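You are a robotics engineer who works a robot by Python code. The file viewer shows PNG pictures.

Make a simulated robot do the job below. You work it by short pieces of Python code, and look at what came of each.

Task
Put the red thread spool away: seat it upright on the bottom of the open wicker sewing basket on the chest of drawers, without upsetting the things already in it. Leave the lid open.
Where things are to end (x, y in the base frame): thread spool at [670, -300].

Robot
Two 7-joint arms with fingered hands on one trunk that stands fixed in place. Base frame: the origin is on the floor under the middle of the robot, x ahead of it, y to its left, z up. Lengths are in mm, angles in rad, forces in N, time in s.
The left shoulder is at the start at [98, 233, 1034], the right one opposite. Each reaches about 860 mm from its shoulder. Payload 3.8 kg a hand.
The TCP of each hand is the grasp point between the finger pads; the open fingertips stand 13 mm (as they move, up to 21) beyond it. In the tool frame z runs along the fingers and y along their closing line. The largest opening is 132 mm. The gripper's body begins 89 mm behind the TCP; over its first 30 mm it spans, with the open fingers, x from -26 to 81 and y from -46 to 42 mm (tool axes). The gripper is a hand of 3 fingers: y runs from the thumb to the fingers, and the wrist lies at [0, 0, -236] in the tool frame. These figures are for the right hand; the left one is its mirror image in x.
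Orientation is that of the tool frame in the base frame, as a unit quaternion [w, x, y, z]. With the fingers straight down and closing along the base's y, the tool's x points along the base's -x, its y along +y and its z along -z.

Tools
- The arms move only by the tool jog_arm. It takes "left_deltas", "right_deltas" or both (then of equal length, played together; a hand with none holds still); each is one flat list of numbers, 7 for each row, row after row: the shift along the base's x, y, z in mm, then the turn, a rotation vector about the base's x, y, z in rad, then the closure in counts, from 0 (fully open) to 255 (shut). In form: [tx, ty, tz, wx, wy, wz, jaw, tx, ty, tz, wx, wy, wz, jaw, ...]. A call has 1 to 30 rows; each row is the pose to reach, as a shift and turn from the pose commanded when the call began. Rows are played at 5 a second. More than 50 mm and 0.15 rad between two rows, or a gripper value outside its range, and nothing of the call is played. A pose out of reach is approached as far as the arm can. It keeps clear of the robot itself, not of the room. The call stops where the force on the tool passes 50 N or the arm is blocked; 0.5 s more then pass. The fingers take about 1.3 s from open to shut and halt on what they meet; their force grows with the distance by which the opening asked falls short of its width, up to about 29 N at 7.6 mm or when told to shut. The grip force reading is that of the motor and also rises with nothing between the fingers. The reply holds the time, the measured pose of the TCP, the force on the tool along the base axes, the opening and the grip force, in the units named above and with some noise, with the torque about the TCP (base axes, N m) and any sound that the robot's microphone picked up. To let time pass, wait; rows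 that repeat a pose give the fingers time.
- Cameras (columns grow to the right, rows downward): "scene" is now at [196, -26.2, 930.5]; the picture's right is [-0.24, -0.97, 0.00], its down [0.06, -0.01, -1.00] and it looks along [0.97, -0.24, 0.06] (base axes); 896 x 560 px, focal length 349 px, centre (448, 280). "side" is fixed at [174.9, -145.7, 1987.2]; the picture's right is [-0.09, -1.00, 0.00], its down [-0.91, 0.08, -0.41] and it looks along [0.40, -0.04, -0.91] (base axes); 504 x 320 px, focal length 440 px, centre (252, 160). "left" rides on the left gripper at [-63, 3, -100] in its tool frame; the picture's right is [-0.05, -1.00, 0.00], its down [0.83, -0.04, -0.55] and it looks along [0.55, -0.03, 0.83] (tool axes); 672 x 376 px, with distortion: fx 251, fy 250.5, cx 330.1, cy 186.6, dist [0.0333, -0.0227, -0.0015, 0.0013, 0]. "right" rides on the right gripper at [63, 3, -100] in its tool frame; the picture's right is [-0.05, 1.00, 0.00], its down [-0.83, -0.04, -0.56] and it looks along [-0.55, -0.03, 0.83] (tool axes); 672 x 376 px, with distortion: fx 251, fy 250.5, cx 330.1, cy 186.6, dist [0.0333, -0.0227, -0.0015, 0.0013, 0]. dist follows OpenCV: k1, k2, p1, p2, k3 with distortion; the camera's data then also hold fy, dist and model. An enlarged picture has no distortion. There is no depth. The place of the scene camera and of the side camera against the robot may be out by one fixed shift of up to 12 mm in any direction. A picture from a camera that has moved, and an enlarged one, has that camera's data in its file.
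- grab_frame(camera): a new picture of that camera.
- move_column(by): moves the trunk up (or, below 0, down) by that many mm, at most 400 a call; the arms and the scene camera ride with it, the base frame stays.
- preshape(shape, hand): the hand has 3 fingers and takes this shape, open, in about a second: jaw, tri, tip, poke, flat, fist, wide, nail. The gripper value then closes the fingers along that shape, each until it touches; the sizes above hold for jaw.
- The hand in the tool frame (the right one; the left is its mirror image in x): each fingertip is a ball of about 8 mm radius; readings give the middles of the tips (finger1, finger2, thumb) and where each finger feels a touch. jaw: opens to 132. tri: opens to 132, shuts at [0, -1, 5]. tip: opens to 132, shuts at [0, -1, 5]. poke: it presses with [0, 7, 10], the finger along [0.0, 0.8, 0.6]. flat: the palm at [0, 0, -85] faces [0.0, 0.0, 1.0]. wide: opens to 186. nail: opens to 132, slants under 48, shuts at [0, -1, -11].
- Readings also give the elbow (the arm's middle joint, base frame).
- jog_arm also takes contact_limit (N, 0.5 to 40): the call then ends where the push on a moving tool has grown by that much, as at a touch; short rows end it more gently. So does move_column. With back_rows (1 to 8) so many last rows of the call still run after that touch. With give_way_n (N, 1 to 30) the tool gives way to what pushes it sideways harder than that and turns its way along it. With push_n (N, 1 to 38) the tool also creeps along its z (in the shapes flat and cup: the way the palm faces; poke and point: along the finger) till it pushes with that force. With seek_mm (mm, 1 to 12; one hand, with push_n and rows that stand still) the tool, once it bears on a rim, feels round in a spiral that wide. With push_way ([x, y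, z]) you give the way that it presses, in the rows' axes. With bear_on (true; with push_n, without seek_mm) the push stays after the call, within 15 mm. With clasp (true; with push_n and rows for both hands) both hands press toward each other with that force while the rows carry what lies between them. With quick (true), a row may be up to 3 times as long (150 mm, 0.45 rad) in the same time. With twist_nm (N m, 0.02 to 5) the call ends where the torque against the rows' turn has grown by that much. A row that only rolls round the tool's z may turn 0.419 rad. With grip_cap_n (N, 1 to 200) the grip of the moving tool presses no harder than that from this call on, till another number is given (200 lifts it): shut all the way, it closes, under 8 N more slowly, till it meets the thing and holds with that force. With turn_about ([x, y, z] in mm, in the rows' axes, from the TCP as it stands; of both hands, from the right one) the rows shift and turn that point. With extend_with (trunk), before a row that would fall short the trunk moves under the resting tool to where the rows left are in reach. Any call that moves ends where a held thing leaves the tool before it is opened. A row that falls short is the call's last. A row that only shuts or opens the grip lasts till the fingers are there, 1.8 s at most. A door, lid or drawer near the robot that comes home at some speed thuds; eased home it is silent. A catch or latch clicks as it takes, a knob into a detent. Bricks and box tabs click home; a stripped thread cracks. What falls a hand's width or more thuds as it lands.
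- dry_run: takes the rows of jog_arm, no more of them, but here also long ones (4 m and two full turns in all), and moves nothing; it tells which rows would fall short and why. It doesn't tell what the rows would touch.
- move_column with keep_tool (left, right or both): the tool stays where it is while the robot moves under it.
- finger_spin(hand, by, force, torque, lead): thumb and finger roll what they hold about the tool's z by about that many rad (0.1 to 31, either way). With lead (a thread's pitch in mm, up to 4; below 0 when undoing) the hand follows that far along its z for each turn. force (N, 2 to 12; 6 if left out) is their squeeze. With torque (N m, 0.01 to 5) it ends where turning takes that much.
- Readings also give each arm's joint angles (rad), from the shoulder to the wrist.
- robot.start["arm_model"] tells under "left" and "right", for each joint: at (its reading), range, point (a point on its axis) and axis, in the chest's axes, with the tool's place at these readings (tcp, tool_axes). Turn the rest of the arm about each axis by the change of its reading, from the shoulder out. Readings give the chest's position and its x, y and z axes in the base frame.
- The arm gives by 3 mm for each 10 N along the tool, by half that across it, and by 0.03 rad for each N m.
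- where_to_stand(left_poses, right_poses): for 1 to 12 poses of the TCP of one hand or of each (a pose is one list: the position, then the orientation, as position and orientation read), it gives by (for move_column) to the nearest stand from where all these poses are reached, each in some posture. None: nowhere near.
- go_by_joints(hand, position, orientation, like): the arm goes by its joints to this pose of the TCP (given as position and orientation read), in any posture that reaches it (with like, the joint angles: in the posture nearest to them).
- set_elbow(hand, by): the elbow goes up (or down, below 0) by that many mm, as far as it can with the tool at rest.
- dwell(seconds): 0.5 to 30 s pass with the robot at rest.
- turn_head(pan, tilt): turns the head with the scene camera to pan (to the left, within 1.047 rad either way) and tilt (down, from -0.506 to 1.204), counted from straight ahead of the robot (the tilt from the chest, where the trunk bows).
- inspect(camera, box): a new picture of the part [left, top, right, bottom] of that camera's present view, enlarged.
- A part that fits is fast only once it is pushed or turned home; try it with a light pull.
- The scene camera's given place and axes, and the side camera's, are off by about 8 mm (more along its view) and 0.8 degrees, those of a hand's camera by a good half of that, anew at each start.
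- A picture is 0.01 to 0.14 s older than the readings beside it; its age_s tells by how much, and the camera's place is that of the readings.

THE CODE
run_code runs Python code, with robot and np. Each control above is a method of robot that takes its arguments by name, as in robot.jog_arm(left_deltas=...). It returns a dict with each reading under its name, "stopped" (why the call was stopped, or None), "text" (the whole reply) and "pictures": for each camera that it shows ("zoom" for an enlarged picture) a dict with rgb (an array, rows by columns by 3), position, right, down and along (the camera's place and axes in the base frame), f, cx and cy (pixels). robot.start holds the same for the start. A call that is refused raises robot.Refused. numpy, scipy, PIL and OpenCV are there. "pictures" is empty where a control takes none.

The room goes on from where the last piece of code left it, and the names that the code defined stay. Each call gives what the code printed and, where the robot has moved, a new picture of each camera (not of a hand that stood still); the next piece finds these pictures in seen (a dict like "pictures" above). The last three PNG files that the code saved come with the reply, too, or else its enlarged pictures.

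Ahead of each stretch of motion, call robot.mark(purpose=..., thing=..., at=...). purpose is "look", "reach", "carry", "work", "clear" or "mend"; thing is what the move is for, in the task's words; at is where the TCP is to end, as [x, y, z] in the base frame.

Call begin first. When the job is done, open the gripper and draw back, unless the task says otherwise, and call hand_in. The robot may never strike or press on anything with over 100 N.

Request:
begin()

```text
The code runs in /workdir/runs/start0.
t: 0.0
left_position: [438.2, 31.4, 993.0]
left_orientation: [0.0, 0.0, 1.0, 0.0]
left_wrist_force: [-0.1, 0.3, 0.3]
left_moment: [0.0, 0.01, 0.01]
left_width: 131.6
left_grip_force: 0.0
left_shape: jaw
left_fingertips: [[-12.2, 74.4, 4.5], [11.5, 73.8, 4.8], [0.0, -75.0, 3.4]]
left_joint angles: [2.272, 0.831, -1.021, 1.763, -1.236, 1.895, -0.038]
left_elbow: [400.5, 308.3, 1122.7]
right_position: [423.3, -362.4, 1029.2]
right_orientation: [0.0, 0.0, 1.0, 0.0]
right_wrist_force: [-0.8, 1.1, -0.2]
right_moment: [0.01, -0.01, 0.01]
right_width: 131.7
right_grip_force: 0.1
right_shape: jaw
right_fingertips: [[12.3, 74.2, 4.7], [-12.4, 74.9, 5.4], [0.6, -74.9, 4.6]]
right_joint angles: [0.52, 2.311, 0.297, 1.742, -0.843, 1.644, 2.04]
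right_elbow: [148.9, -474.1, 1222.9]
trunk travel left (down, up): [-325.0, 157.0]
chest position: [51.5, 1.0, 1024.7]
chest axes: [[0.8578, -0.0002, -0.514], [0.0002, 1.0, 0.0], [0.514, -0.0001, 0.8578]]
head pan, tilt: [-0.239, -0.061]
at 0 s; pictures: scene, right, left, side
```

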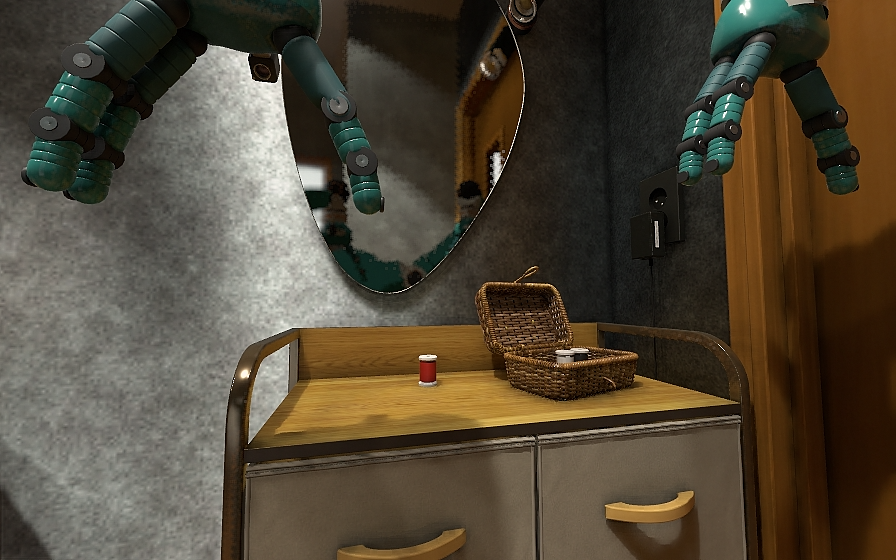

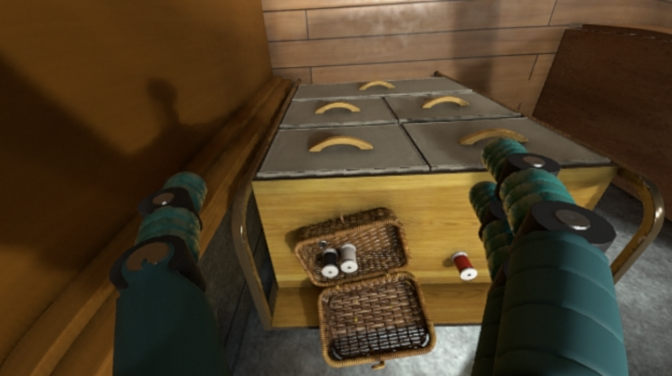

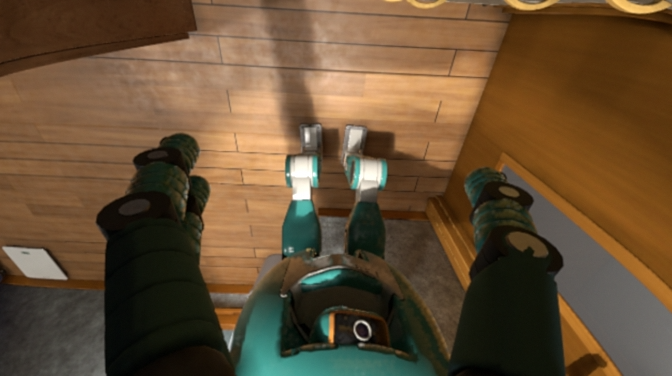

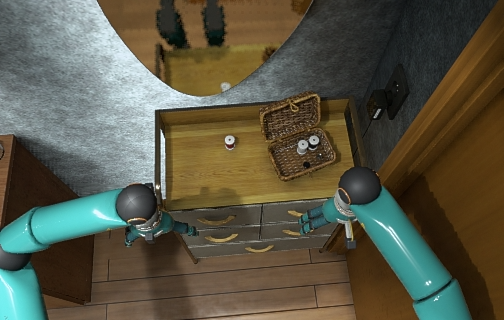

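```python
from PIL import Image
import pickle
def cam(p): return {k:(np.round(v,4).tolist() if k!='rgb' and not isinstance(v,str) else None) for k,v in p.items() if k!='rgb'}
for k,p in robot.start['pictures'].items(): print(k, cam(p))
print(robot.start['arm_model'])
Z={}
Z['scene']=robot.inspect(camera='scene', box=[400,260,660,420])['pictures']['zoom']
Z['side']=robot.inspect(camera='side', box=[210,85,350,195])['pictures']['zoom']
Z['right']=robot.inspect(camera='right', box=[280,195,500,375])['pictures']['zoom']
for k,p in Z.items(): print(k,p['rgb'].shape,cam(p))
```

```text
scene {'position': [196.0, -26.2, 930.5], 'right': [-0.2367, -0.9716, 0.0], 'down': [0.0601, -0.0147, -0.9981], 'along': [0.9697, -0.2362, 0.0619], 'f': 348.8, 'cx': 448.0, 'cy': 280.0, 'age_s': 0.028}
right {'position': [360.1, -358.1, 1129.0], 'right': [0.052, 0.9986, 0.0008], 'down': [0.8303, -0.0436, 0.5556], 'along': [0.5548, -0.0282, -0.8315], 'f': 251.0, 'cx': 330.1, 'cy': 186.6, 'fy': 250.5, 'dist': [0.0333, -0.0227, -0.0015, 0.0013, 0.0], 'model': None, 'age_s': 0.046}
left {'position': [500.6, 34.9, 1092.2], 'right': [0.0509, -0.9987, 0.0002], 'down': [-0.8304, -0.0422, 0.5556], 'along': [-0.5549, -0.0285, -0.8315], 'f': 251.0, 'cx': 330.1, 'cy': 186.6, 'fy': 250.5, 'dist': [0.0333, -0.0227, -0.0015, 0.0013, 0.0], 'model': None, 'age_s': 0.035}
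side {'position': [174.9, -145.7, 1987.2], 'right': [-0.0864, -0.9963, 0.0], 'down': [-0.9109, 0.079, -0.405], 'along': [0.4035, -0.035, -0.9143], 'f': 439.6, 'cx': 252.0, 'cy': 160.0, 'age_s': 0.079}
{'left': {'at': [2.27242, 0.83095, -1.02102, 1.76278, -1.23552, 1.89578, -0.0391], 'range': [[-1.15192, 2.96706], [-0.40143, 2.56563], [-2.56563, 2.56563], [0.03491, 2.51327], [-2.86234, 2.86234], [-2.00713, 2.00713], [-3.00197, 3.00197]], 'point': [[20.0, 173.9, 0.0], [35.6, 233.0, 32.1], [99.3, 263.9, 98.0], [247.7, 309.2, 264.5], [254.1, 223.2, 314.5], [227.2, 31.6, 373.7], [255.5, 31.6, 326.5]], 'axis': [[0.0, -0.9553, -0.2955], [-0.6454, -0.2257, 0.7297], [-0.6586, -0.3193, -0.6814], [0.7524, -0.2884, -0.5922], [0.1329, 0.947, -0.2923], [0.8568, 0.0385, 0.5142], [-0.5146, -0.0002, 0.8574]], 'slides': [False, False, False, False, False, False, False], 'tcp': [348.9, 31.6, 171.0], 'tool_axes': [[-0.8574, 0.0006, -0.5146], [0.0004, 1.0, 0.0005], [0.5146, 0.0002, -0.8574]]}, 'right': {'at': [0.51924, 2.31134, 0.29618, 1.74271, -0.84282, 1.64358, 2.04064], 'range': [[-1.15192, 2.96706], [-0.40143, 2.56563], [-2.56563, 2.56563], [0.03491, 2.51327], [-2.86234, 2.86234], [-2.00713, 2.00713], [-3.00197, 3.00197]], 'point': [[20.0, -173.9, 0.0], [30.1, -242.1, 2.6], [9.7, -315.1, 62.6], [-17.4, -475.8, 221.6], [49.0, -453.1, 292.4], [195.8, -361.9, 397.6], [224.1, -361.9, 350.5]], 'axis': [[0.0, -0.9553, 0.2955], [-0.8682, -0.1466, -0.4741], [-0.2116, -0.7547, 0.621], [-0.6826, 0.5689, 0.4587], [0.7253, 0.4511, 0.52], [-0.3879, 0.8919, -0.2327], [0.5144, 0.0, -0.8575]], 'slides': [False, False, False, False, False, False, False], 'tcp': [317.4, -361.9, 195.0], 'tool_axes': [[-0.8575, 0.0006, -0.5144], [0.0005, 1.0, 0.0003], [0.5144, 0.0, -0.8575]]}}
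scene (560, 896, 3) {'position': [196.0, -26.2, 930.5], 'right': [-0.2367, -0.9716, 0.0], 'down': [0.0601, -0.0147, -0.9981], 'along': [0.9697, -0.2362, 0.0619], 'f': 1202.0, 'cx': 165.4, 'cy': 73.2, 'age_s': 0.028}
side (320, 504, 3) {'position': [174.9, -145.7, 1987.2], 'right': [-0.0864, -0.9963, 0.0], 'down': [-0.9109, 0.079, -0.405], 'along': [0.4035, -0.035, -0.9143], 'f': 1278.8, 'cx': 170.5, 'cy': 218.2, 'age_s': 0.079}
right (378, 672, 3) {'position': [360.1, -358.1, 1129.0], 'right': [0.052, 0.9986, 0.0008], 'down': [0.8303, -0.0436, 0.5556], 'along': [0.5548, -0.0282, -0.8315], 'f': 530.1, 'cx': 211.5, 'cy': -17.9, 'age_s': 0.046}
at 0 s; pictures: 002_zoom.png, 003_zoom.png, 004_zoom.png
```

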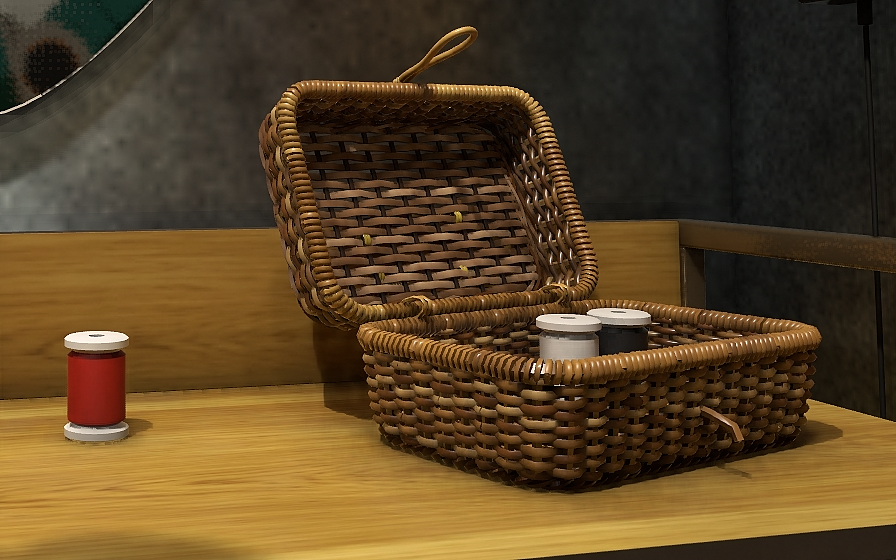

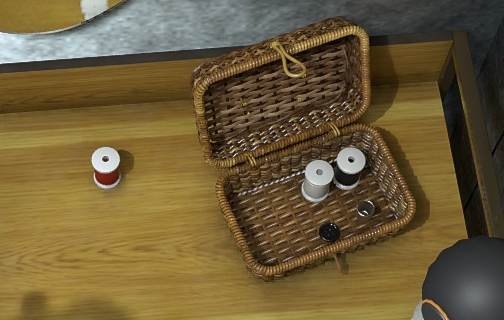

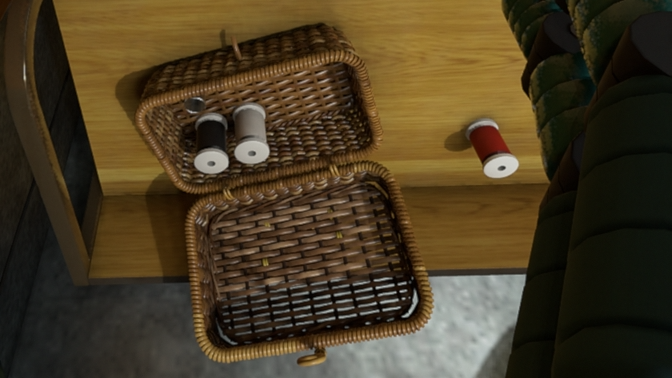

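```python
Z2={}
Z2['scene']=robot.inspect(camera='scene', box=[395,335,475,395])['pictures']['zoom']
Z2['side']=robot.inspect(camera='side', box=[258,120,348,185])['pictures']['zoom']
Z2['right']=robot.inspect(camera='right', box=[280,200,420,295])['pictures']['zoom']
import cv2
def ray(p,u,v):
    if 'dist' in p and p['dist'] is not None and np.any(p['dist']):
        K=np.array([[p['f'],0,p['cx']],[0,p.get('fy',p['f']),p['cy']],[0,0,1]])
        x,y=cv2.undistortPoints(np.array([[[u,v]]],float),K,np.array(p['dist'],float))[0,0]
    else:
        x=(u-p['cx'])/p['f']; y=(v-p['cy'])/p['f']
    d=x*np.array(p['right'])+y*np.array(p['down'])+np.array(p['along'])
    return np.array(p['position'],float), d/np.linalg.norm(d)
def tri(rays):
    A=np.zeros((3,3));b=np.zeros(3)
    for o,d in rays:
        M=np.eye(3)-np.outer(d,d);A+=M;b+=M@o
    P=np.linalg.solve(A,b)
    return P.round(1),[round(float(np.linalg.norm(np.cross(P-o,d))),1) for o,d in rays]
def onz(p,u,v,z):
    o,d=ray(p,u,v); return (o+d*(z-o[2])/d[2]).round(1)
def proj(p,P):
    q=np.array(P,float)-np.array(p['position'])
    x,y,z=q@np.array(p['right']),q@np.array(p['down']),q@np.array(p['along'])
    if 'dist' in p and p['dist'] is not None and np.any(p['dist']):
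        K=np.array([[p['f'],0,p['cx']],[0,p.get('fy',p['f']),p['cy']],[0,0,1]])
        return cv2.projectPoints(np.array([[x,y,z]]),np.zeros(3),np.zeros(3),K,np.array(p['dist'],float))[0][0,0]
    return np.array([p['cx']+p['f']*x/z,p['cy']+p['f']*y/z])
for n,(a,b,c) in {'red':((97,335),(105.5,159),(501,167)),'white':((568,317),(319,172),(252,153)),'black':((618,312),(351,159),(211,162))}.items():
    R=[ray(Z['scene'],*a),ray(Z['side'],*b),ray(Z['right'],*c)]
    print(n,tri(R),tri(R[:2]),tri([R[0],R[2]]),tri(R[1:]))
for k,p in Z2.items(): print(k,p['rgb'].shape,cam(p))
```

```text
red (array([ 751.7, -130.6,  842.8]), [1.9, 1.5, 2.0]) (array([ 749.7, -129.5,  843.9]), [0.9, 0.9]) (array([ 754.9, -130.4,  842.1]), [1.4, 1.4]) (array([ 751.5, -131.4,  842.1]), [1.5, 1.5])
white (array([ 711. , -343.4,  851.4]), [4.3, 4.4, 0.6]) (array([ 710.7, -343.1,  851.2]), [4.3, 4.3]) (array([ 708.4, -344.9,  852.1]), [2.0, 2.0]) (array([ 715.7, -341.9,  847.5]), [1.7, 1.7])
black (array([ 721.9, -377. ,  851. ]), [4.7, 4.8, 0.1]) (array([ 721.8, -376.9,  851.1]), [4.8, 4.8]) (array([ 717.9, -378.1,  852.1]), [1.9, 1.9]) (array([ 727.9, -375.9,  845.7]), [1.6, 1.6])
scene (560, 896, 3) {'position': [196.0, -26.2, 930.5], 'right': [-0.2367, -0.9716, 0.0], 'down': [0.0601, -0.0147, -0.9981], 'along': [0.9697, -0.2362, 0.0619], 'f': 3255.5, 'cx': 569.3, 'cy': -513.3, 'age_s': 0.028}
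side (320, 504, 3) {'position': [174.9, -145.7, 1987.2], 'right': [-0.0864, -0.9963, 0.0], 'down': [-0.9109, 0.079, -0.405], 'along': [0.4035, -0.035, -0.9143], 'f': 2164.2, 'cx': 0.9, 'cy': 196.9, 'age_s': 0.079}
right (378, 672, 3) {'position': [360.1, -358.1, 1129.0], 'right': [0.052, 0.9986, 0.0008], 'down': [0.8303, -0.0436, 0.5556], 'along': [0.5548, -0.0282, -0.8315], 'f': 999.3, 'cx': 257.6, 'cy': -53.3, 'age_s': 0.046}
at 0 s; pictures: 005_zoom.png, 006_zoom.png, 007_zoom.png
```

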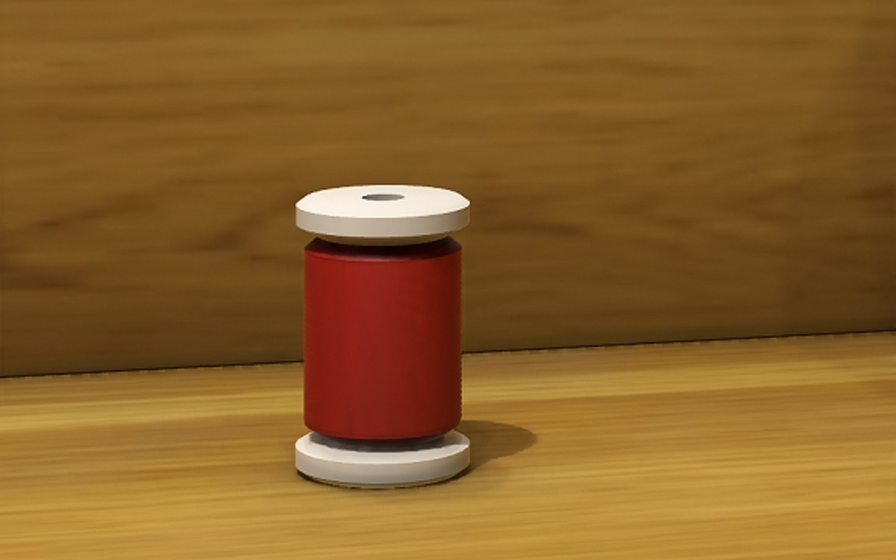

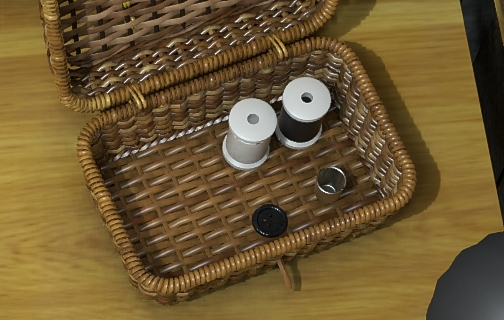

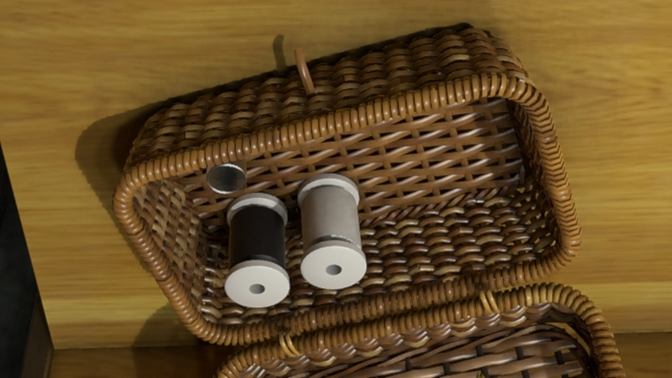

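```python
R=[ray(Z2['scene'],383,197),ray(Z['side'],105.5,159),ray(Z['right'],501,167)]
P,e=tri(R);print('red top',P,e)
d=(P-Z2['scene']['position'])@np.array(Z2['scene']['along']);print('dia',175/Z2['scene']['f']*d)
for z in (790,795,800): print(z,onz(Z2['scene'],383,467,z), onz(Z['right'],482,131,z))
print('white',tri([ray(Z['scene'],568,317),ray(Z2['side'],253,119),ray(Z2['right'],333,269)]))
print('black',tri([ray(Z['scene'],618,312),ray(Z2['side'],307,98),ray(Z2['right'],257,289)]))
print('thimble',tri([ray(Z2['side'],332,180),ray(Z2['right'],226,178)]))
print('hingeL',tri([ray(Z['scene'],418,303),ray(Z2['side'],137,96),ray(Z2['right'],488,300)]))
print('hingeR',tri([ray(Z['scene'],555,290),ray(Z2['side'],277,45),ray(Z2['right'],288,345)]))
print('loop',tri([ray(Z['scene'],470,30),ray(Z['side'],299,75),ray(Z['right'],305,362)]))
print('loop base',tri([ray(Z['scene'],400,80),ray(Z['side'],276,46),ray(Z['right'],320,350)]))
print('toggle',tri([ray(Z['scene'],705,410),ray(Z2['side'],281,262),ray(Z2['right'],312,92)]))
for z in (840,845,850):
    print(z,'side rim',[onz(Z2['side'],u,v,z)[:2].tolist() for u,v in [(85,135),(150,285),(175,288),(395,208),(408,178),(345,52),(320,43),(105,120)]])
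    print(z,'right rim',[onz(Z2['right'],u,v,z)[:2].tolist() for u,v in [(570,235),(530,100),(495,85),(145,172),(122,205),(195,320),(230,335),(545,265)]])
    print(z,'scene', [onz(Z['scene'],u,v,z)[:2].tolist() for u,v in [(365,330),(560,365),(815,330),(620,303)]])
print('button',onz(Z2['side'],269,220,806))
print('white bottom',onz(Z2['side'],245,151,806),onz(Z2['right'],328,193,806))
im=Image.fromarray(Z2['side']['rgb']).resize((1512,960),Image.LANCZOS)
from PIL import ImageDraw
dr=ImageDraw.Draw(im)
for z,c in ((804,'red'),(850,'yellow')):
    pts=[tuple(3*proj(Z2['side'],[670+15*np.cos(a),-300+15*np.sin(a),z])) for a in np.linspace(0,2*np.pi,30)]
    dr.line(pts,fill=c,width=2)
im.save('a.png')
```

```text
red top [ 751.8 -130.5  842.6] [2.0, 1.5, 2.0]
dia 30.003665873137766
790 [ 785.5 -135.1  790. ] [ 769.2 -122.5  790. ]
795 [ 764.5 -131.3  795. ] [ 763.1 -126.   795. ]
800 [ 743.6 -127.4  800. ] [ 757.1 -129.5  800. ]
white (array([ 711.1, -343.7,  851.3]), [4.1, 4.1, 0.7])
black (array([ 721.5, -376.9,  851.6]), [4.6, 4.2, 1.0])
thimble (array([ 682.4, -387. ,  824.5]), [1.4, 1.4])
hingeL (array([ 729.7, -277. ,  856.7]), [2.8, 3.7, 1.0])
hingeR (array([ 754.4, -363.8,  858. ]), [3.9, 4.9, 1.1])
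loop (array([ 745.1, -316. ,  987.4]), [2.7, 4.9, 4.0])
loop base (array([ 791.4, -300.5,  964. ]), [2.8, 2.9, 4.1])
toggle (array([ 629.8, -351.5,  826.4]), [6.8, 4.1, 3.1])
840 side rim [[716.5, -242.3], [619.2, -269.5], [616.1, -283.4], [654.5, -416.1], [672.7, -426.7], [757.8, -402.6], [765.1, -388.6], [725.2, -255.0]]
840 right rim [[709.2, -241.2], [629.8, -266.2], [621.4, -280.3], [661.3, -419.7], [680.3, -431.6], [759.2, -407.7], [771.3, -392.2], [728.6, -249.8]]
840 scene [[760.1, -265.8], [650.8, -306.5], [707.1, -483.3], [821.9, -451.9]]
845 side rim [[714.2, -241.8], [617.2, -268.9], [614.2, -282.8], [652.4, -415.0], [670.5, -425.5], [755.2, -401.5], [762.5, -387.6], [722.8, -254.5]]
845 right rim [[703.2, -243.2], [625.2, -267.8], [616.9, -281.7], [656.1, -418.6], [674.8, -430.3], [752.3, -406.8], [764.2, -391.6], [722.2, -251.7]]
845 scene [[728.9, -252.6], [625.7, -291.0], [678.8, -458.1], [787.4, -428.4]]
850 side rim [[711.8, -241.4], [615.3, -268.4], [612.3, -282.2], [650.3, -413.8], [668.4, -424.3], [752.7, -400.4], [759.9, -386.5], [720.4, -254.0]]
850 right rim [[697.2, -245.2], [620.5, -269.3], [612.3, -283.0], [650.9, -417.6], [669.3, -429.1], [745.4, -406.0], [757.1, -391.1], [715.8, -253.6]]
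850 scene [[697.7, -239.3], [600.5, -275.5], [650.6, -432.8], [752.8, -404.9]]
button [ 667.5 -348.3  806. ]
white bottom [ 713.6 -340.1  806. ] [ 715.  -343.5  806. ]
at 0 s; pictures: a.png
```

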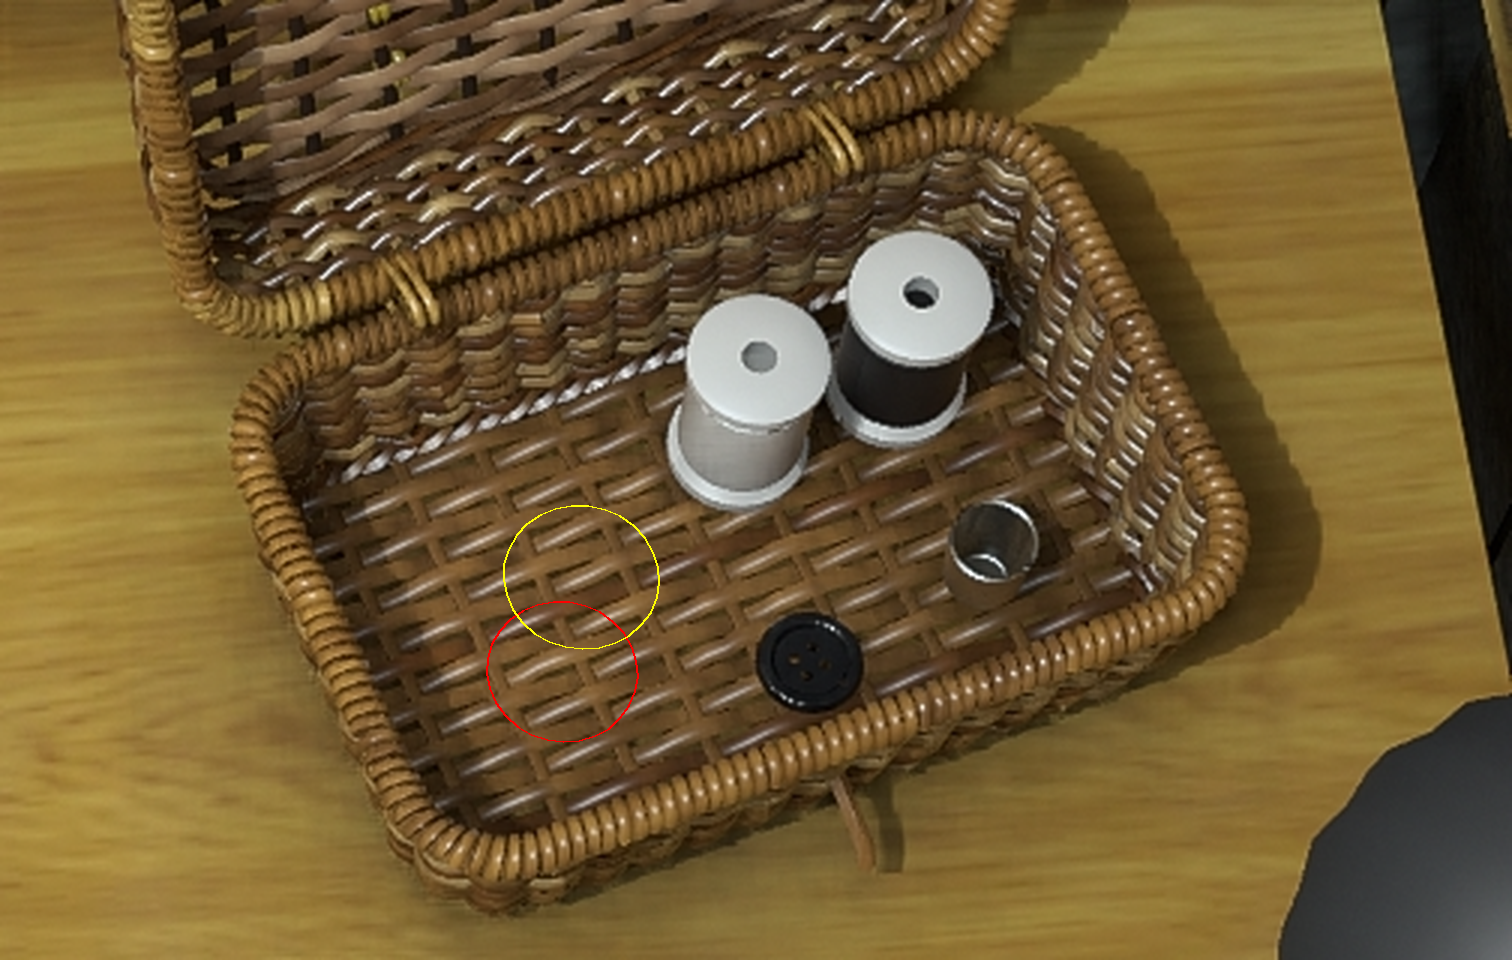

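```python
from scipy.spatial.transform import Rotation as Rot
R0=Rot.from_quat([0,1,0,0])
def q_of(R):
    x,y,z,w=R.as_quat(); return [w,x,y,z]
def R_of(q): return Rot.from_quat([q[1],q[2],q[3],q[0]])
def ori(yaw,tilt=0): # tilt: fingers lean forward (+x)
    return Rot.from_rotvec([0,-np.radians(tilt),0])*Rot.from_rotvec([0,0,np.radians(yaw)])*R0
for yaw in (-74,-45,-29,0,16,61,106):
  for tilt in (0,15):
    q=q_of(ori(yaw,tilt))
    r=robot.where_to_stand(right_poses=[[752,-130,835]+q,[752,-130,920]+q,[670,-300,920]+q,[670,-300,842]+q])
    print(yaw,tilt,r['text'][:200].replace('\n',' | '))
Z3=robot.inspect(camera='scene', box=[0,0,420,230])['pictures']['zoom']
Z4=robot.inspect(camera='scene', box=[600,0,896,210])['pictures']['zoom']
```

```text
-74 0 by: None
-74 15 by: None
-45 0 by: None
-45 15 by: None
-29 0 by: None
-29 15 by: None
0 0 by: None
0 15 by: None
16 0 by: None
16 15 by: None
61 0 by: None
61 15 by: None
106 0 by: None
106 15 by: None
at 0 s; pictures: scene, side, 022_zoom.png, 023_zoom.png
```

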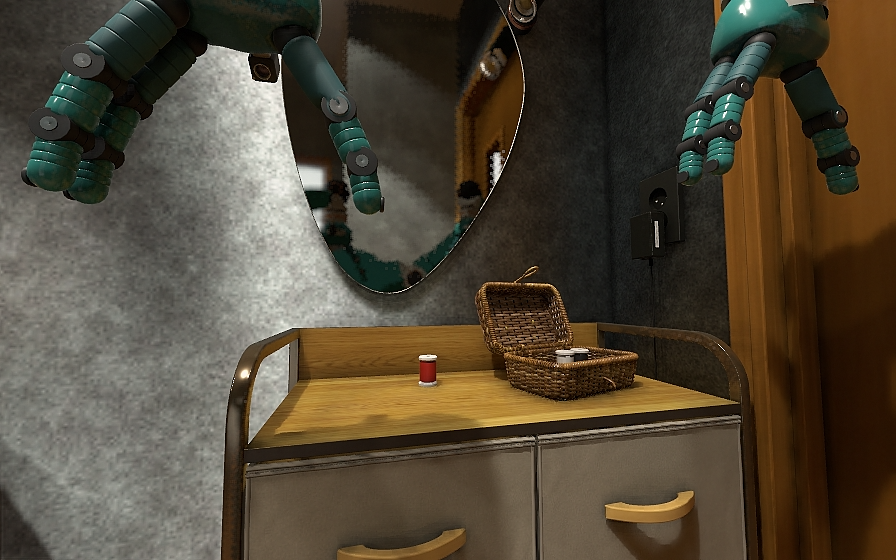

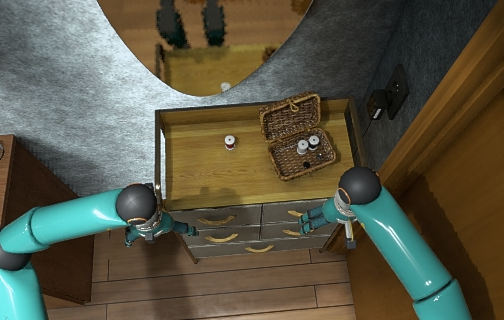

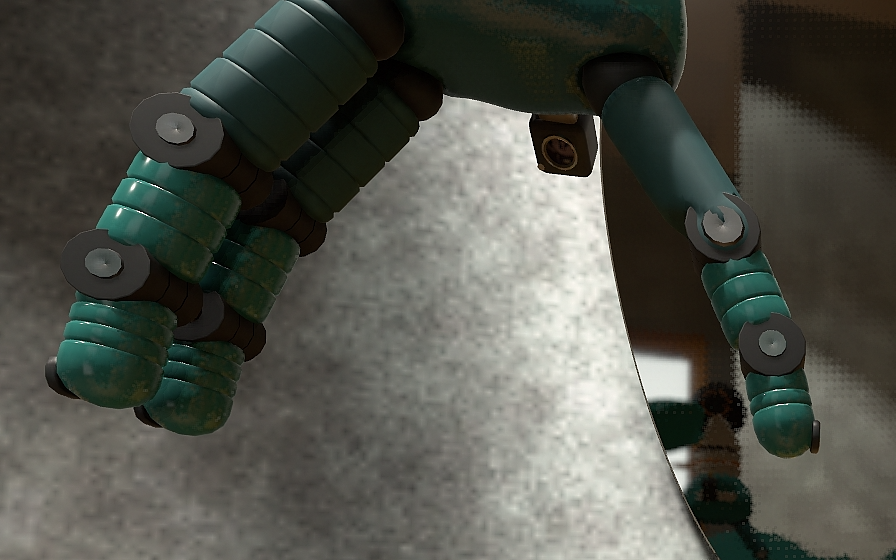

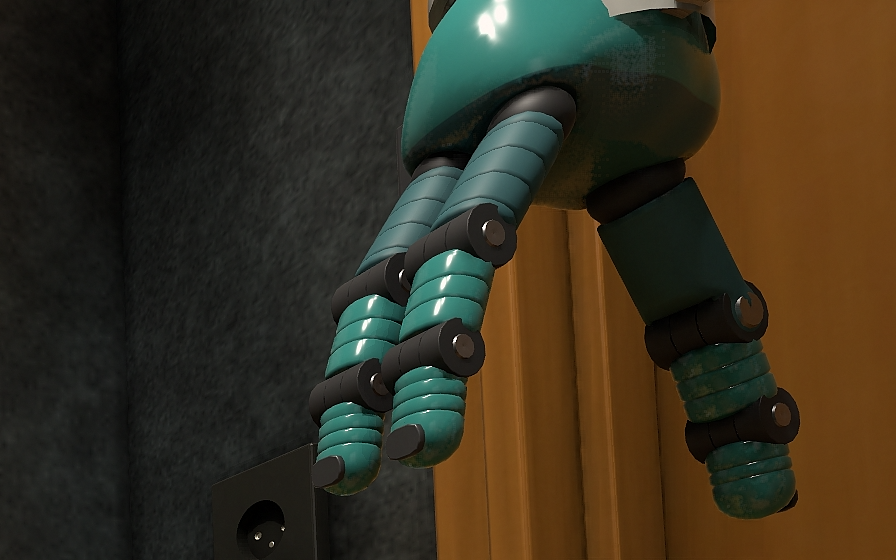

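```python
for name,p in (('grasp',[752,-130,835]),('above',[752,-130,905]),('over',[670,-300,905]),('place',[670,-300,842])):
  for tilt in (0,10,20,25,30,40):
    out=[]
    for yaw in (0,90):
        r=robot.where_to_stand(right_poses=[p+q_of(ori(yaw,tilt))])
        out.append(r['text'][:100].replace('\n',' | '))
    print(name,tilt,out)
```

```text
grasp 0 ['by: None', 'by: None']
grasp 10 ['by: None', 'by: None']
grasp 20 ['by: None', 'by: None']
grasp 25 ['by: 0.0', 'by: 0.0']
grasp 30 ['by: 0.0', 'by: 0.0']
grasp 40 ['by: -100.0', 'by: -100.0']
above 0 ['by: None', 'by: None']
above 10 ['by: None', 'by: None']
above 20 ['by: None', 'by: None']
above 25 ['by: None', 'by: None']
above 30 ['by: 0.0', 'by: 0.0']
above 40 ['by: 0.0', 'by: 0.0']
over 0 ['by: None', 'by: None']
over 10 ['by: 0.0', 'by: 0.0']
over 20 ['by: 0.0', 'by: 0.0']
over 25 ['by: 0.0', 'by: 0.0']
over 30 ['by: 0.0', 'by: 0.0']
over 40 ['by: 0.0', 'by: 0.0']
place 0 ['by: None', 'by: None']
place 10 ['by: 0.0', 'by: 0.0']
place 20 ['by: 0.0', 'by: 0.0']
place 25 ['by: 0.0', 'by: 0.0']
place 30 ['by: 0.0', 'by: 0.0']
place 40 ['by: 0.0', 'by: 0.0']
at 0 s; pictures: scene, side
```

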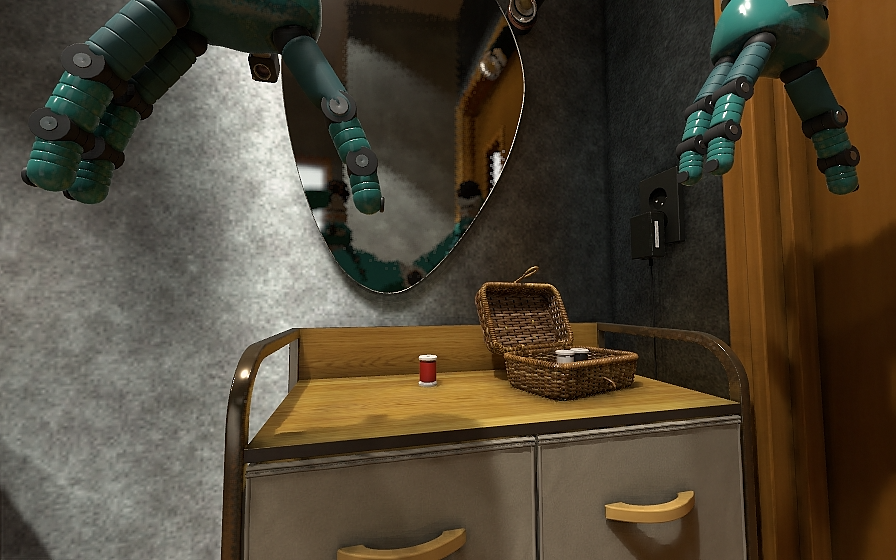

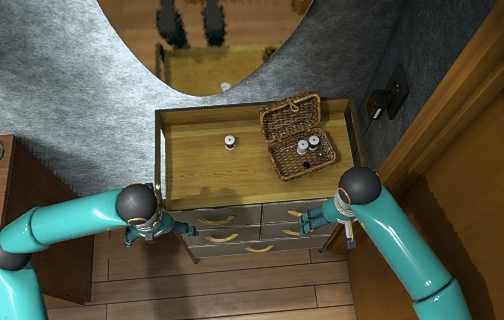

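```python
def ori(yaw,tilt): # lean about the (horizontal) closing line, then yaw about vertical
    return Rot.from_rotvec([0,0,np.radians(yaw)])*Rot.from_rotvec([0,-np.radians(tilt),0])*R0
cmdP=np.array(robot.start['right_position'],float); cmdR=R_of(robot.start['right_orientation'])
def rows_of(poses):
    out=[]
    for P,R,j in poses: out+=list(np.array(P)-cmdP)+list((R*cmdR.inv()).as_rotvec())+[float(j)]
    return [float(x) for x in out]
TILT=28
Rg=ori(9,TILT); zg=Rg.apply([0,0,1]); print(zg,Rg.apply([1,0,0]))
G=np.array([750,-130.5,833.]); PRE=G-65*zg; print(PRE)
for yaw in (16,30,45):
    Rp=ori(yaw,TILT)
    r=robot.dry_run(right_deltas=rows_of([(PRE,Rg,130),(G,Rg,130),(G+[-5,0,30],Rg,255),(G+[-30,-20,80],Rg,255),([670,-300,915],Rp,255),([670,-300,840],Rp,255)]))
    print(yaw,r['text'])
# finger geometry from the left thumb
for n,(u,v) in dict(tip=(784,428),dip=(772,343),pip=(722,224),base=(625,75)).items():
    o,d=ray(Z3,u,v); x=438.2-(0 if n in('tip','base') else 11); print(n,(o+d*(x-o[0])/d[0]-np.array([438.2,31.4,993])).round(1))
```

```text
[ 0.46369159  0.07344153 -0.88294759] [-0.87207704 -0.13812343 -0.46947156]
[ 719.86004673 -135.27369963  890.39159354]
16 right hand would fall short: row 1, 2, 3, 4, 5 (row 1: joint 2 at its end (1 is at the shoulder); short by 144.0 mm and 0.175 rad; another posture of the arm reaches the last pose; with extend_with the robot looks for a place from which the rows are in reach)
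right fingertips at the last pose, as now bent (base frame): [[642.0, -231.0, 830.0], [662.0, -225.0, 841.0], [693.0, -371.0, 836.0]]
30 right hand would fall short: row 1, 2, 3, 4, 5 (row 1: joint 2 at its end (1 is at the shoulder); short by 144.0 mm and 0.175 rad; another posture of the arm reaches the last pose; with extend_with the robot looks for a place from which the rows are in reach)
right fingertips at the last pose, as now bent (base frame): [[626.0, -239.0, 830.0], [645.0, -229.0, 841.0], [709.0, -363.0, 836.0]]
45 right hand would fall short: row 1, 2, 3, 4, 5 (row 1: joint 2 at its end (1 is at the shoulder); short by 144.0 mm and 0.175 rad; another posture of the arm reaches the last pose; with extend_with the robot looks for a place from which the rows are in reach)
right fingertips at the last pose, as now bent (base frame): [[612.0, -253.0, 830.0], [627.0, -238.0, 841.0], [725.0, -351.0, 836.0]]
tip [  0.  -59.7   6.8]
dip [-11.  -55.6  30. ]
pip [-11.  -40.2  65.8]
base [  0.   -9.3 116.3]
at 0 s; pictures: scene, side
```

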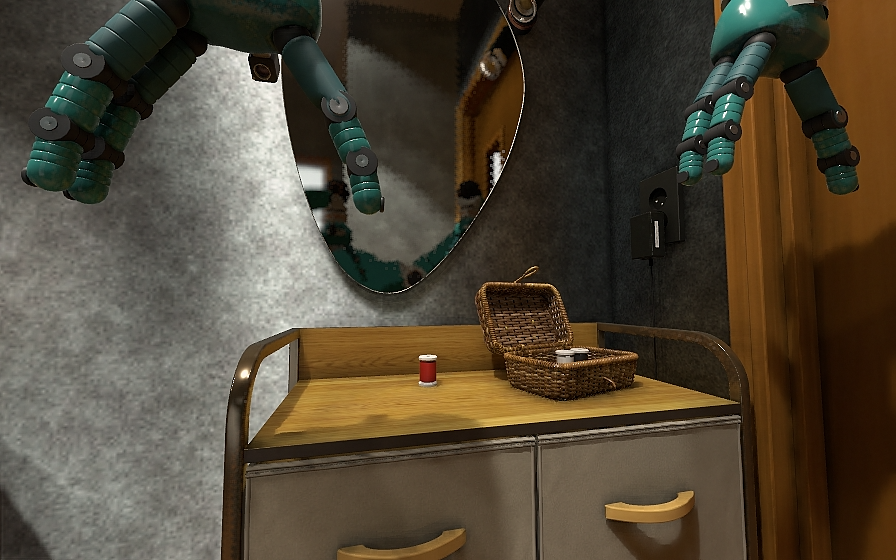

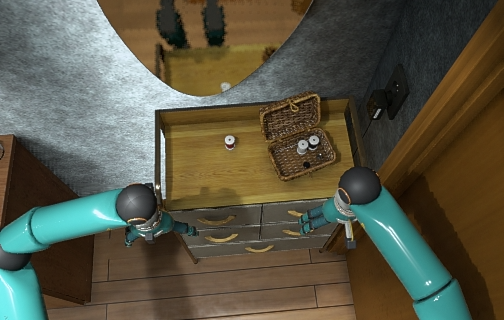

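```python
from scipy.optimize import least_squares
M=robot.start['arm_model']['right']
CP=np.array(robot.start['chest position']); CA=np.array(robot.start['chest axes']).T
lo,hi=np.array(M['range']).T
def fk(q,CP=CP,CA=CA):
    R=np.eye(3);t=np.zeros(3);pts=[]
    for i in range(7):
        p=np.array(M['point'][i]);a=np.array(M['axis'][i]);a=a/np.linalg.norm(a)
        pts.append(CP+CA@(R@p+t))
        Ri=Rot.from_rotvec(a*(q[i]-M['at'][i])).as_matrix()
        t=t+R@(p-Ri@p);R=R@Ri
    T=np.array(M['tool_axes']).T
    return CP+CA@(R@np.array(M['tcp'])+t),Rot.from_matrix(CA@R@T),np.array(pts)
q0=np.array(M['at']); P,R,pts=fk(q0);print(P,q_of(R),pts.round())
def ik(P,R,qi,w=0.5):
    def f(q):
        p,r,_=fk(q); return np.r_[p-P,200*(r*R.inv()).as_rotvec(),w*(q-qi)]
    s=least_squares(f,np.clip(qi,lo+.06,hi-.06),bounds=(lo+.05,hi-.05)); return s.x,np.linalg.norm(s.fun[:6])
rng=np.random.default_rng(0);sol=[]
for k in range(40):
    q,e=ik(PRE,Rg,rng.uniform(lo,hi),0.05)
    if e<1: sol.append(q)
sol.sort(key=lambda q:np.linalg.norm(q-q0))
for q in sol[:14]: print(q.round(2),round(np.linalg.norm(q-q0),2),fk(q)[2][3].round())
```

```text
[ 423.92334 -360.98298 1028.8274 ] [np.float64(0.00024867032215696136), np.float64(0.000401518008399159), np.float64(0.9999998884643743), np.float64(-4.195095316742958e-06)] [[  69. -173. 1014.]
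 [  79. -241. 1011.]
 [  92. -314. 1073.]
 [ 150. -475. 1224.]
 [ 244. -452. 1250.]
 [ 424. -361. 1265.]
 [ 424. -361. 1210.]]
[ 1.66  0.52 -0.25  1.32 -2.58  1.82  1.94] 2.83 [ 403. -279.  925.]
[ 1.64  0.38 -0.04  1.32 -2.81  1.88  1.79] 3.05 [ 399. -242.  907.]
[ 1.64  0.38 -0.04  1.32 -2.81  1.88  1.79] 3.05 [ 399. -242.  907.]
[ 1.64  0.38 -0.04  1.32 -2.81  1.88  1.79] 3.05 [ 399. -242.  907.]
[ 2.38  0.97 -1.79  1.34 -1.5   1.02  2.33] 3.27 [ 384. -344. 1139.]
[ 2.53  0.92 -2.07  1.34 -1.31  0.87  2.3 ] 3.55 [ 377. -324. 1172.]
[ 2.74  0.75 -2.52  1.33 -0.84  0.63  2.1 ] 4.06 [ 363. -271. 1219.]
[ 1.93 -0.22  0.99  1.34  2.37  1.72  1.08] 4.51 [365. -66. 951.]
[ 1.97 -0.24  1.07  1.34  2.31  1.69  1.04] 4.51 [362. -58. 961.]
[ 1.73 -0.    0.51  1.33  2.81  1.88  1.35] 4.58 [ 382. -134.  907.]
[ 2.69 -0.12  2.4   1.33  1.46  0.98  0.81] 4.74 [ 336.  -44. 1150.]
[ 1.78  0.76 -0.66  1.33  0.94 -1.62 -0.99] 5.3 [ 403. -332.  979.]
[ 1.72  0.68 -0.5   1.33  0.81 -1.7  -1.06] 5.33 [ 404. -315.  956.]
[ 2.07  0.95 -1.26  1.34  1.34 -1.3  -0.84] 5.34 [ 395. -358. 1067.]
at 0 s; pictures: none, as the robot has not moved
```

```python
np.set_printoptions(suppress=True,linewidth=160)
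for qi in ([1.66,.52,-.25,1.32,-2.58,1.82,1.94],[1.8,.8,-.75,1.33,-2.2,1.6,2.2],[2.07,.95,-1.26,1.34,-1.8,1.3,2.3],[2.38,.97,-1.79,1.34,-1.5,1.02,2.33]):
    q1,e=ik(PRE,Rg,np.array(qi)); print('q1',q1.round(2),round(e,2))
    for s in np.linspace(0,1,7):
        P,R,pts=fk(q0+s*(q1-q0)); print('  ',P.round(),R.apply([0,0,1]).round(2),'elb',pts[3].round(),'wr',pts[5].round())
S=robot.start['pictures']
print('charger',tri([ray(S['scene'],656,232),ray(S['side'],378,113)]))
print('socket',tri([ray(S['scene'],659,197),ray(S['side'],397,87)]))
for uv in [(497,152),(428,198),(530,30)]: print('floor edge',onz(S['left'],*uv,0))
for uv in [(272,76),(262,10)]: print('floor edge R',onz(S['right'],*uv,0))
print('chest corners',onz(S['right'],253,180,797),onz(S['right'],615,166,797))
```

```text
q1 [ 1.66  0.52 -0.25  1.32 -2.58  1.82  1.94] 0.0
   [ 424. -361. 1029.] [ 0. -0. -1.] elb [ 150. -475. 1224.] wr [ 424. -361. 1265.]
   [ 463. -435. 1011.] [ 0.18  0.06 -0.98] elb [ 149. -527. 1146.] wr [ 421. -448. 1243.]
   [ 511. -472.  965.] [ 0.29  0.1  -0.95] elb [ 179. -546. 1060.] wr [ 443. -496. 1190.]
   [ 572. -458.  910.] [ 0.34  0.13 -0.93] elb [ 233. -527.  984.] wr [ 492. -489. 1130.]
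   [ 638. -389.  869.] [ 0.36  0.14 -0.92] elb [ 301. -471.  933.] wr [ 552. -423. 1087.]
   [ 693. -276.  861.] [ 0.39  0.12 -0.91] elb [ 363. -385.  914.] wr [ 601. -306. 1076.]
   [ 720. -135.  890.] [ 0.46  0.07 -0.88] elb [ 403. -279.  925.] wr [ 610. -153. 1099.]
q1 [ 1.8   0.79 -0.72  1.33 -2.15  1.59  2.18] 0.0
   [ 424. -361. 1029.] [ 0. -0. -1.] elb [ 150. -475. 1224.] wr [ 424. -361. 1265.]
   [ 459. -428. 1007.] [ 0.15  0.08 -0.99] elb [ 146. -523. 1157.] wr [ 423. -448. 1240.]
   [ 504. -457.  959.] [ 0.24  0.15 -0.96] elb [ 172. -543. 1085.] wr [ 448. -492. 1186.]
   [ 562. -437.  906.] [ 0.27  0.19 -0.94] elb [ 223. -534. 1022.] wr [ 497. -481. 1129.]
   [ 627. -368.  869.] [ 0.3   0.19 -0.94] elb [ 289. -493.  982.] wr [ 556. -413. 1090.]
   [ 684. -263.  862.] [ 0.35  0.15 -0.93] elb [ 354. -425.  971.] wr [ 601. -297. 1081.]
   [ 720. -135.  890.] [ 0.46  0.07 -0.88] elb [ 403. -337.  988.] wr [ 610. -153. 1099.]
q1 [ 2.07  0.95 -1.26  1.34 -1.8   1.3   2.3 ] 0.0
   [ 424. -361. 1029.] [ 0. -0. -1.] elb [ 150. -475. 1224.] wr [ 424. -361. 1265.]
   [ 459. -424. 1003.] [ 0.15  0.12 -0.98] elb [ 142. -520. 1164.] wr [ 424. -452. 1235.]
   [ 506. -444.  952.] [ 0.23  0.21 -0.95] elb [ 167. -541. 1099.] wr [ 452. -493. 1176.]
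   [ 565. -412.  898.] [ 0.25  0.26 -0.93] elb [ 220. -533. 1048.] wr [ 505. -474. 1118.]
   [ 627. -338.  864.] [ 0.27  0.26 -0.93] elb [ 287. -497. 1023.] wr [ 563. -399. 1083.]
   [ 680. -239.  860.] [ 0.33  0.19 -0.93] elb [ 351. -436. 1031.] wr [ 604. -283. 1079.]
   [ 720. -135.  890.] [ 0.46  0.07 -0.88] elb [ 395. -358. 1067.] wr [ 610. -153. 1099.]
q1 [ 2.38  0.97 -1.79  1.34 -1.5   1.02  2.33] 0.0
   [ 424. -361. 1029.] [ 0. -0. -1.] elb [ 150. -475. 1224.] wr [ 424. -361. 1265.]
   [ 461. -419.  995.] [ 0.15  0.18 -0.97] elb [ 140. -521. 1163.] wr [ 426. -461. 1225.]
   [ 512. -425.  936.] [ 0.22  0.31 -0.93] elb [ 169. -541. 1099.] wr [ 460. -498. 1155.]
   [ 573. -374.  880.] [ 0.23  0.38 -0.9 ] elb [ 229. -529. 1056.] wr [ 518. -463. 1092.]
   [ 630. -288.  848.] [ 0.23  0.36 -0.9 ] elb [ 299. -487. 1048.] wr [ 575. -373. 1062.]
   [ 676. -200.  849.] [ 0.29  0.25 -0.92] elb [ 357. -422. 1079.] wr [ 607. -259. 1067.]
   [ 720. -135.  890.] [ 0.46  0.07 -0.88] elb [ 384. -344. 1139.] wr [ 610. -153. 1099.]
charger (array([ 684.2, -503.5, 1048.8]), [4.9, 4.9])
socket (array([ 709.6, -536.1, 1118.9]), [6.3, 6.3])
floor edge [   8.3 -781.8    0. ]
floor edge [-275.6 -531.     0. ]
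floor edge [ 496.4 -696.3    0. ]
floor edge R [ 548.4 -609.     0. ]
floor edge R [ 326.4 -604.8    0. ]
chest corners [ 563.  -488.8  797. ] [567.7  58.3 797. ]
at 0 s; pictures: none, as the robot has not moved
```

```python
D1=robot.inspect(camera='left', box=[380,0,672,260])['pictures']['zoom']
D2=robot.inspect(camera='right', box=[120,0,380,150])['pictures']['zoom']
D3=robot.inspect(camera='side', box=[300,130,504,320])['pictures']['zoom']
for D in (D1,D2,D3): print(D['rgb'].shape,cam(D))
```

```text
(378, 672, 3) {'position': [500.6, 34.9, 1092.2], 'right': [0.0509, -0.9987, 0.0002], 'down': [-0.8304, -0.0422, 0.5556], 'along': [-0.5549, -0.0285, -0.8315], 'f': 340.2, 'cx': 63.3, 'cy': 274.5, 'age_s': 0.035}
(378, 672, 3) {'position': [360.1, -358.1, 1129.0], 'right': [0.052, 0.9986, 0.0008], 'down': [0.8303, -0.0436, 0.5556], 'along': [0.5548, -0.0282, -0.8315], 'f': 635.0, 'cx': 537.6, 'cy': 468.6, 'age_s': 0.046}
(320, 504, 3) {'position': [174.9, -145.7, 1987.2], 'right': [-0.0864, -0.9963, 0.0], 'down': [-0.9109, 0.079, -0.405], 'along': [0.4035, -0.035, -0.9143], 'f': 740.4, 'cx': 79.6, 'cy': 50.5, 'age_s': 0.079}
at 0 s; pictures: 078_zoom.png, 079_zoom.png, 080_zoom.png
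```

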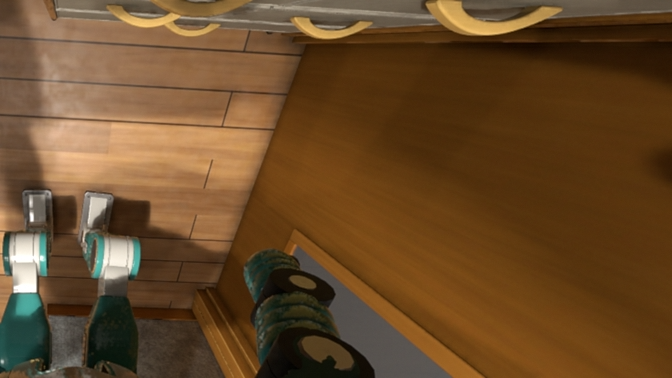

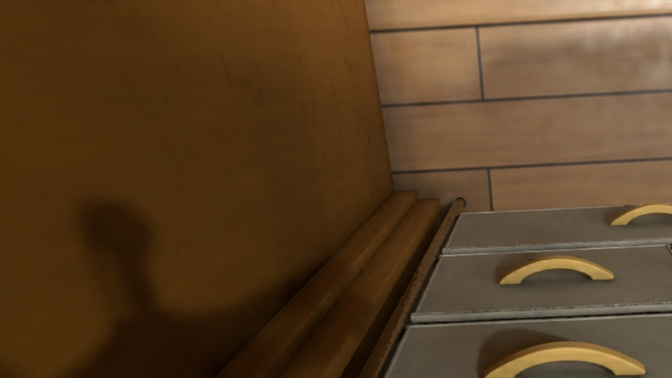

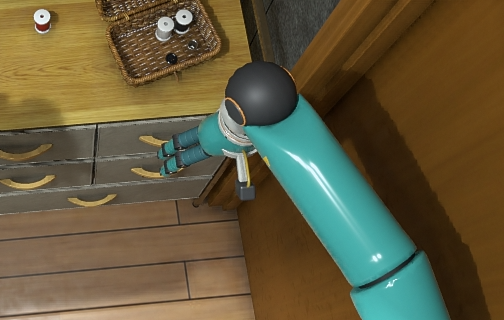

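```python
for z in (0,10):
    print('L',[onz(D1,u,v,z)[:2].tolist() for u,v in [(303,45),(274,128),(240,225),(216,287)]])
    print('R',[onz(D2,u,v,z)[:2].tolist() for u,v in [(365,2),(381,105),(394,190)]])
    print('S',[onz(D3,u,v,z)[:2].tolist() for u,v in [(239,226),(246,270),(254,318)]])
print('frame',onz(D2,416,191,0),onz(D2,439,199,0),onz(D1,293,40,0))
print(onz(D3,352,290,1250),onz(D3,422,252,1250))
print(onz(S['side'],415,303,1235),onz(S['side'],458,280,1235))
print(onz(S['side'],0,232,1122),onz(S['side'],0,270,1122),onz(S['side'],30,255,1122))
# joint 2 value where the upper arm lies along axis 1, and the elbow's y there
for q2 in (1.5,1.7,1.8,1.87,1.95,2.1):
    print(q2,[fk([q1_,q2,q3,1.74,0,0,0])[2][3].round().tolist() for q1_,q3 in ((0.5,0.3),(1.0,0),(0.5,-1.5),(2,-1.2),(1.5,1.5))])
```

```text
L [[537.9, -602.3], [331.5, -606.6], [12.5, -612.9], [-257.0, -609.3]]
R [[296.9, -601.7], [425.4, -603.1], [547.8, -604.7]]
S [[507.3, -599.6], [394.0, -598.1], [276.2, -597.5]]
L [[537.5, -596.5], [333.0, -600.8], [17.0, -607.0], [-250.1, -603.4]]
R [[297.4, -599.6], [424.9, -600.9], [546.1, -602.5]]
S [[505.6, -597.3], [392.9, -595.8], [275.7, -595.2]]
frame [ 551.2 -568.6    0. ] [ 565.5 -532.3    0. ] [ 547.2 -571.1    0. ]
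[ 229.2 -410.9 1250. ] [ 258.1 -486.9 1250. ]
[ 228.9 -418.  1235. ] [ 258.8 -498.2 1235. ]
[ 443.   338.7 1122. ] [ 366.7  327.9 1122. ] [ 391.   273.3 1122. ]
1.5 [[150.0, -555.0, 982.0], [213.0, -538.0, 999.0], [121.0, -555.0, 945.0], [284.0, -491.0, 1095.0], [217.0, -535.0, 1049.0]]
1.7 [[154.0, -554.0, 1046.0], [187.0, -544.0, 1058.0], [126.0, -561.0, 1010.0], [228.0, -519.0, 1108.0], [167.0, -545.0, 1088.0]]
1.8 [[155.0, -549.0, 1078.0], [173.0, -543.0, 1087.0], [128.0, -560.0, 1042.0], [198.0, -530.0, 1114.0], [140.0, -545.0, 1107.0]]
1.87 [[155.0, -543.0, 1100.0], [163.0, -540.0, 1107.0], [129.0, -557.0, 1064.0], [176.0, -535.0, 1117.0], [121.0, -543.0, 1120.0]]
1.95 [[155.0, -535.0, 1124.0], [151.0, -535.0, 1129.0], [129.0, -551.0, 1090.0], [151.0, -539.0, 1121.0], [100.0, -539.0, 1133.0]]
2.1 [[155.0, -514.0, 1168.0], [128.0, -520.0, 1169.0], [130.0, -536.0, 1136.0], [103.0, -542.0, 1126.0], [59.0, -527.0, 1157.0]]
at 0 s; pictures: none, as the robot has not moved
```

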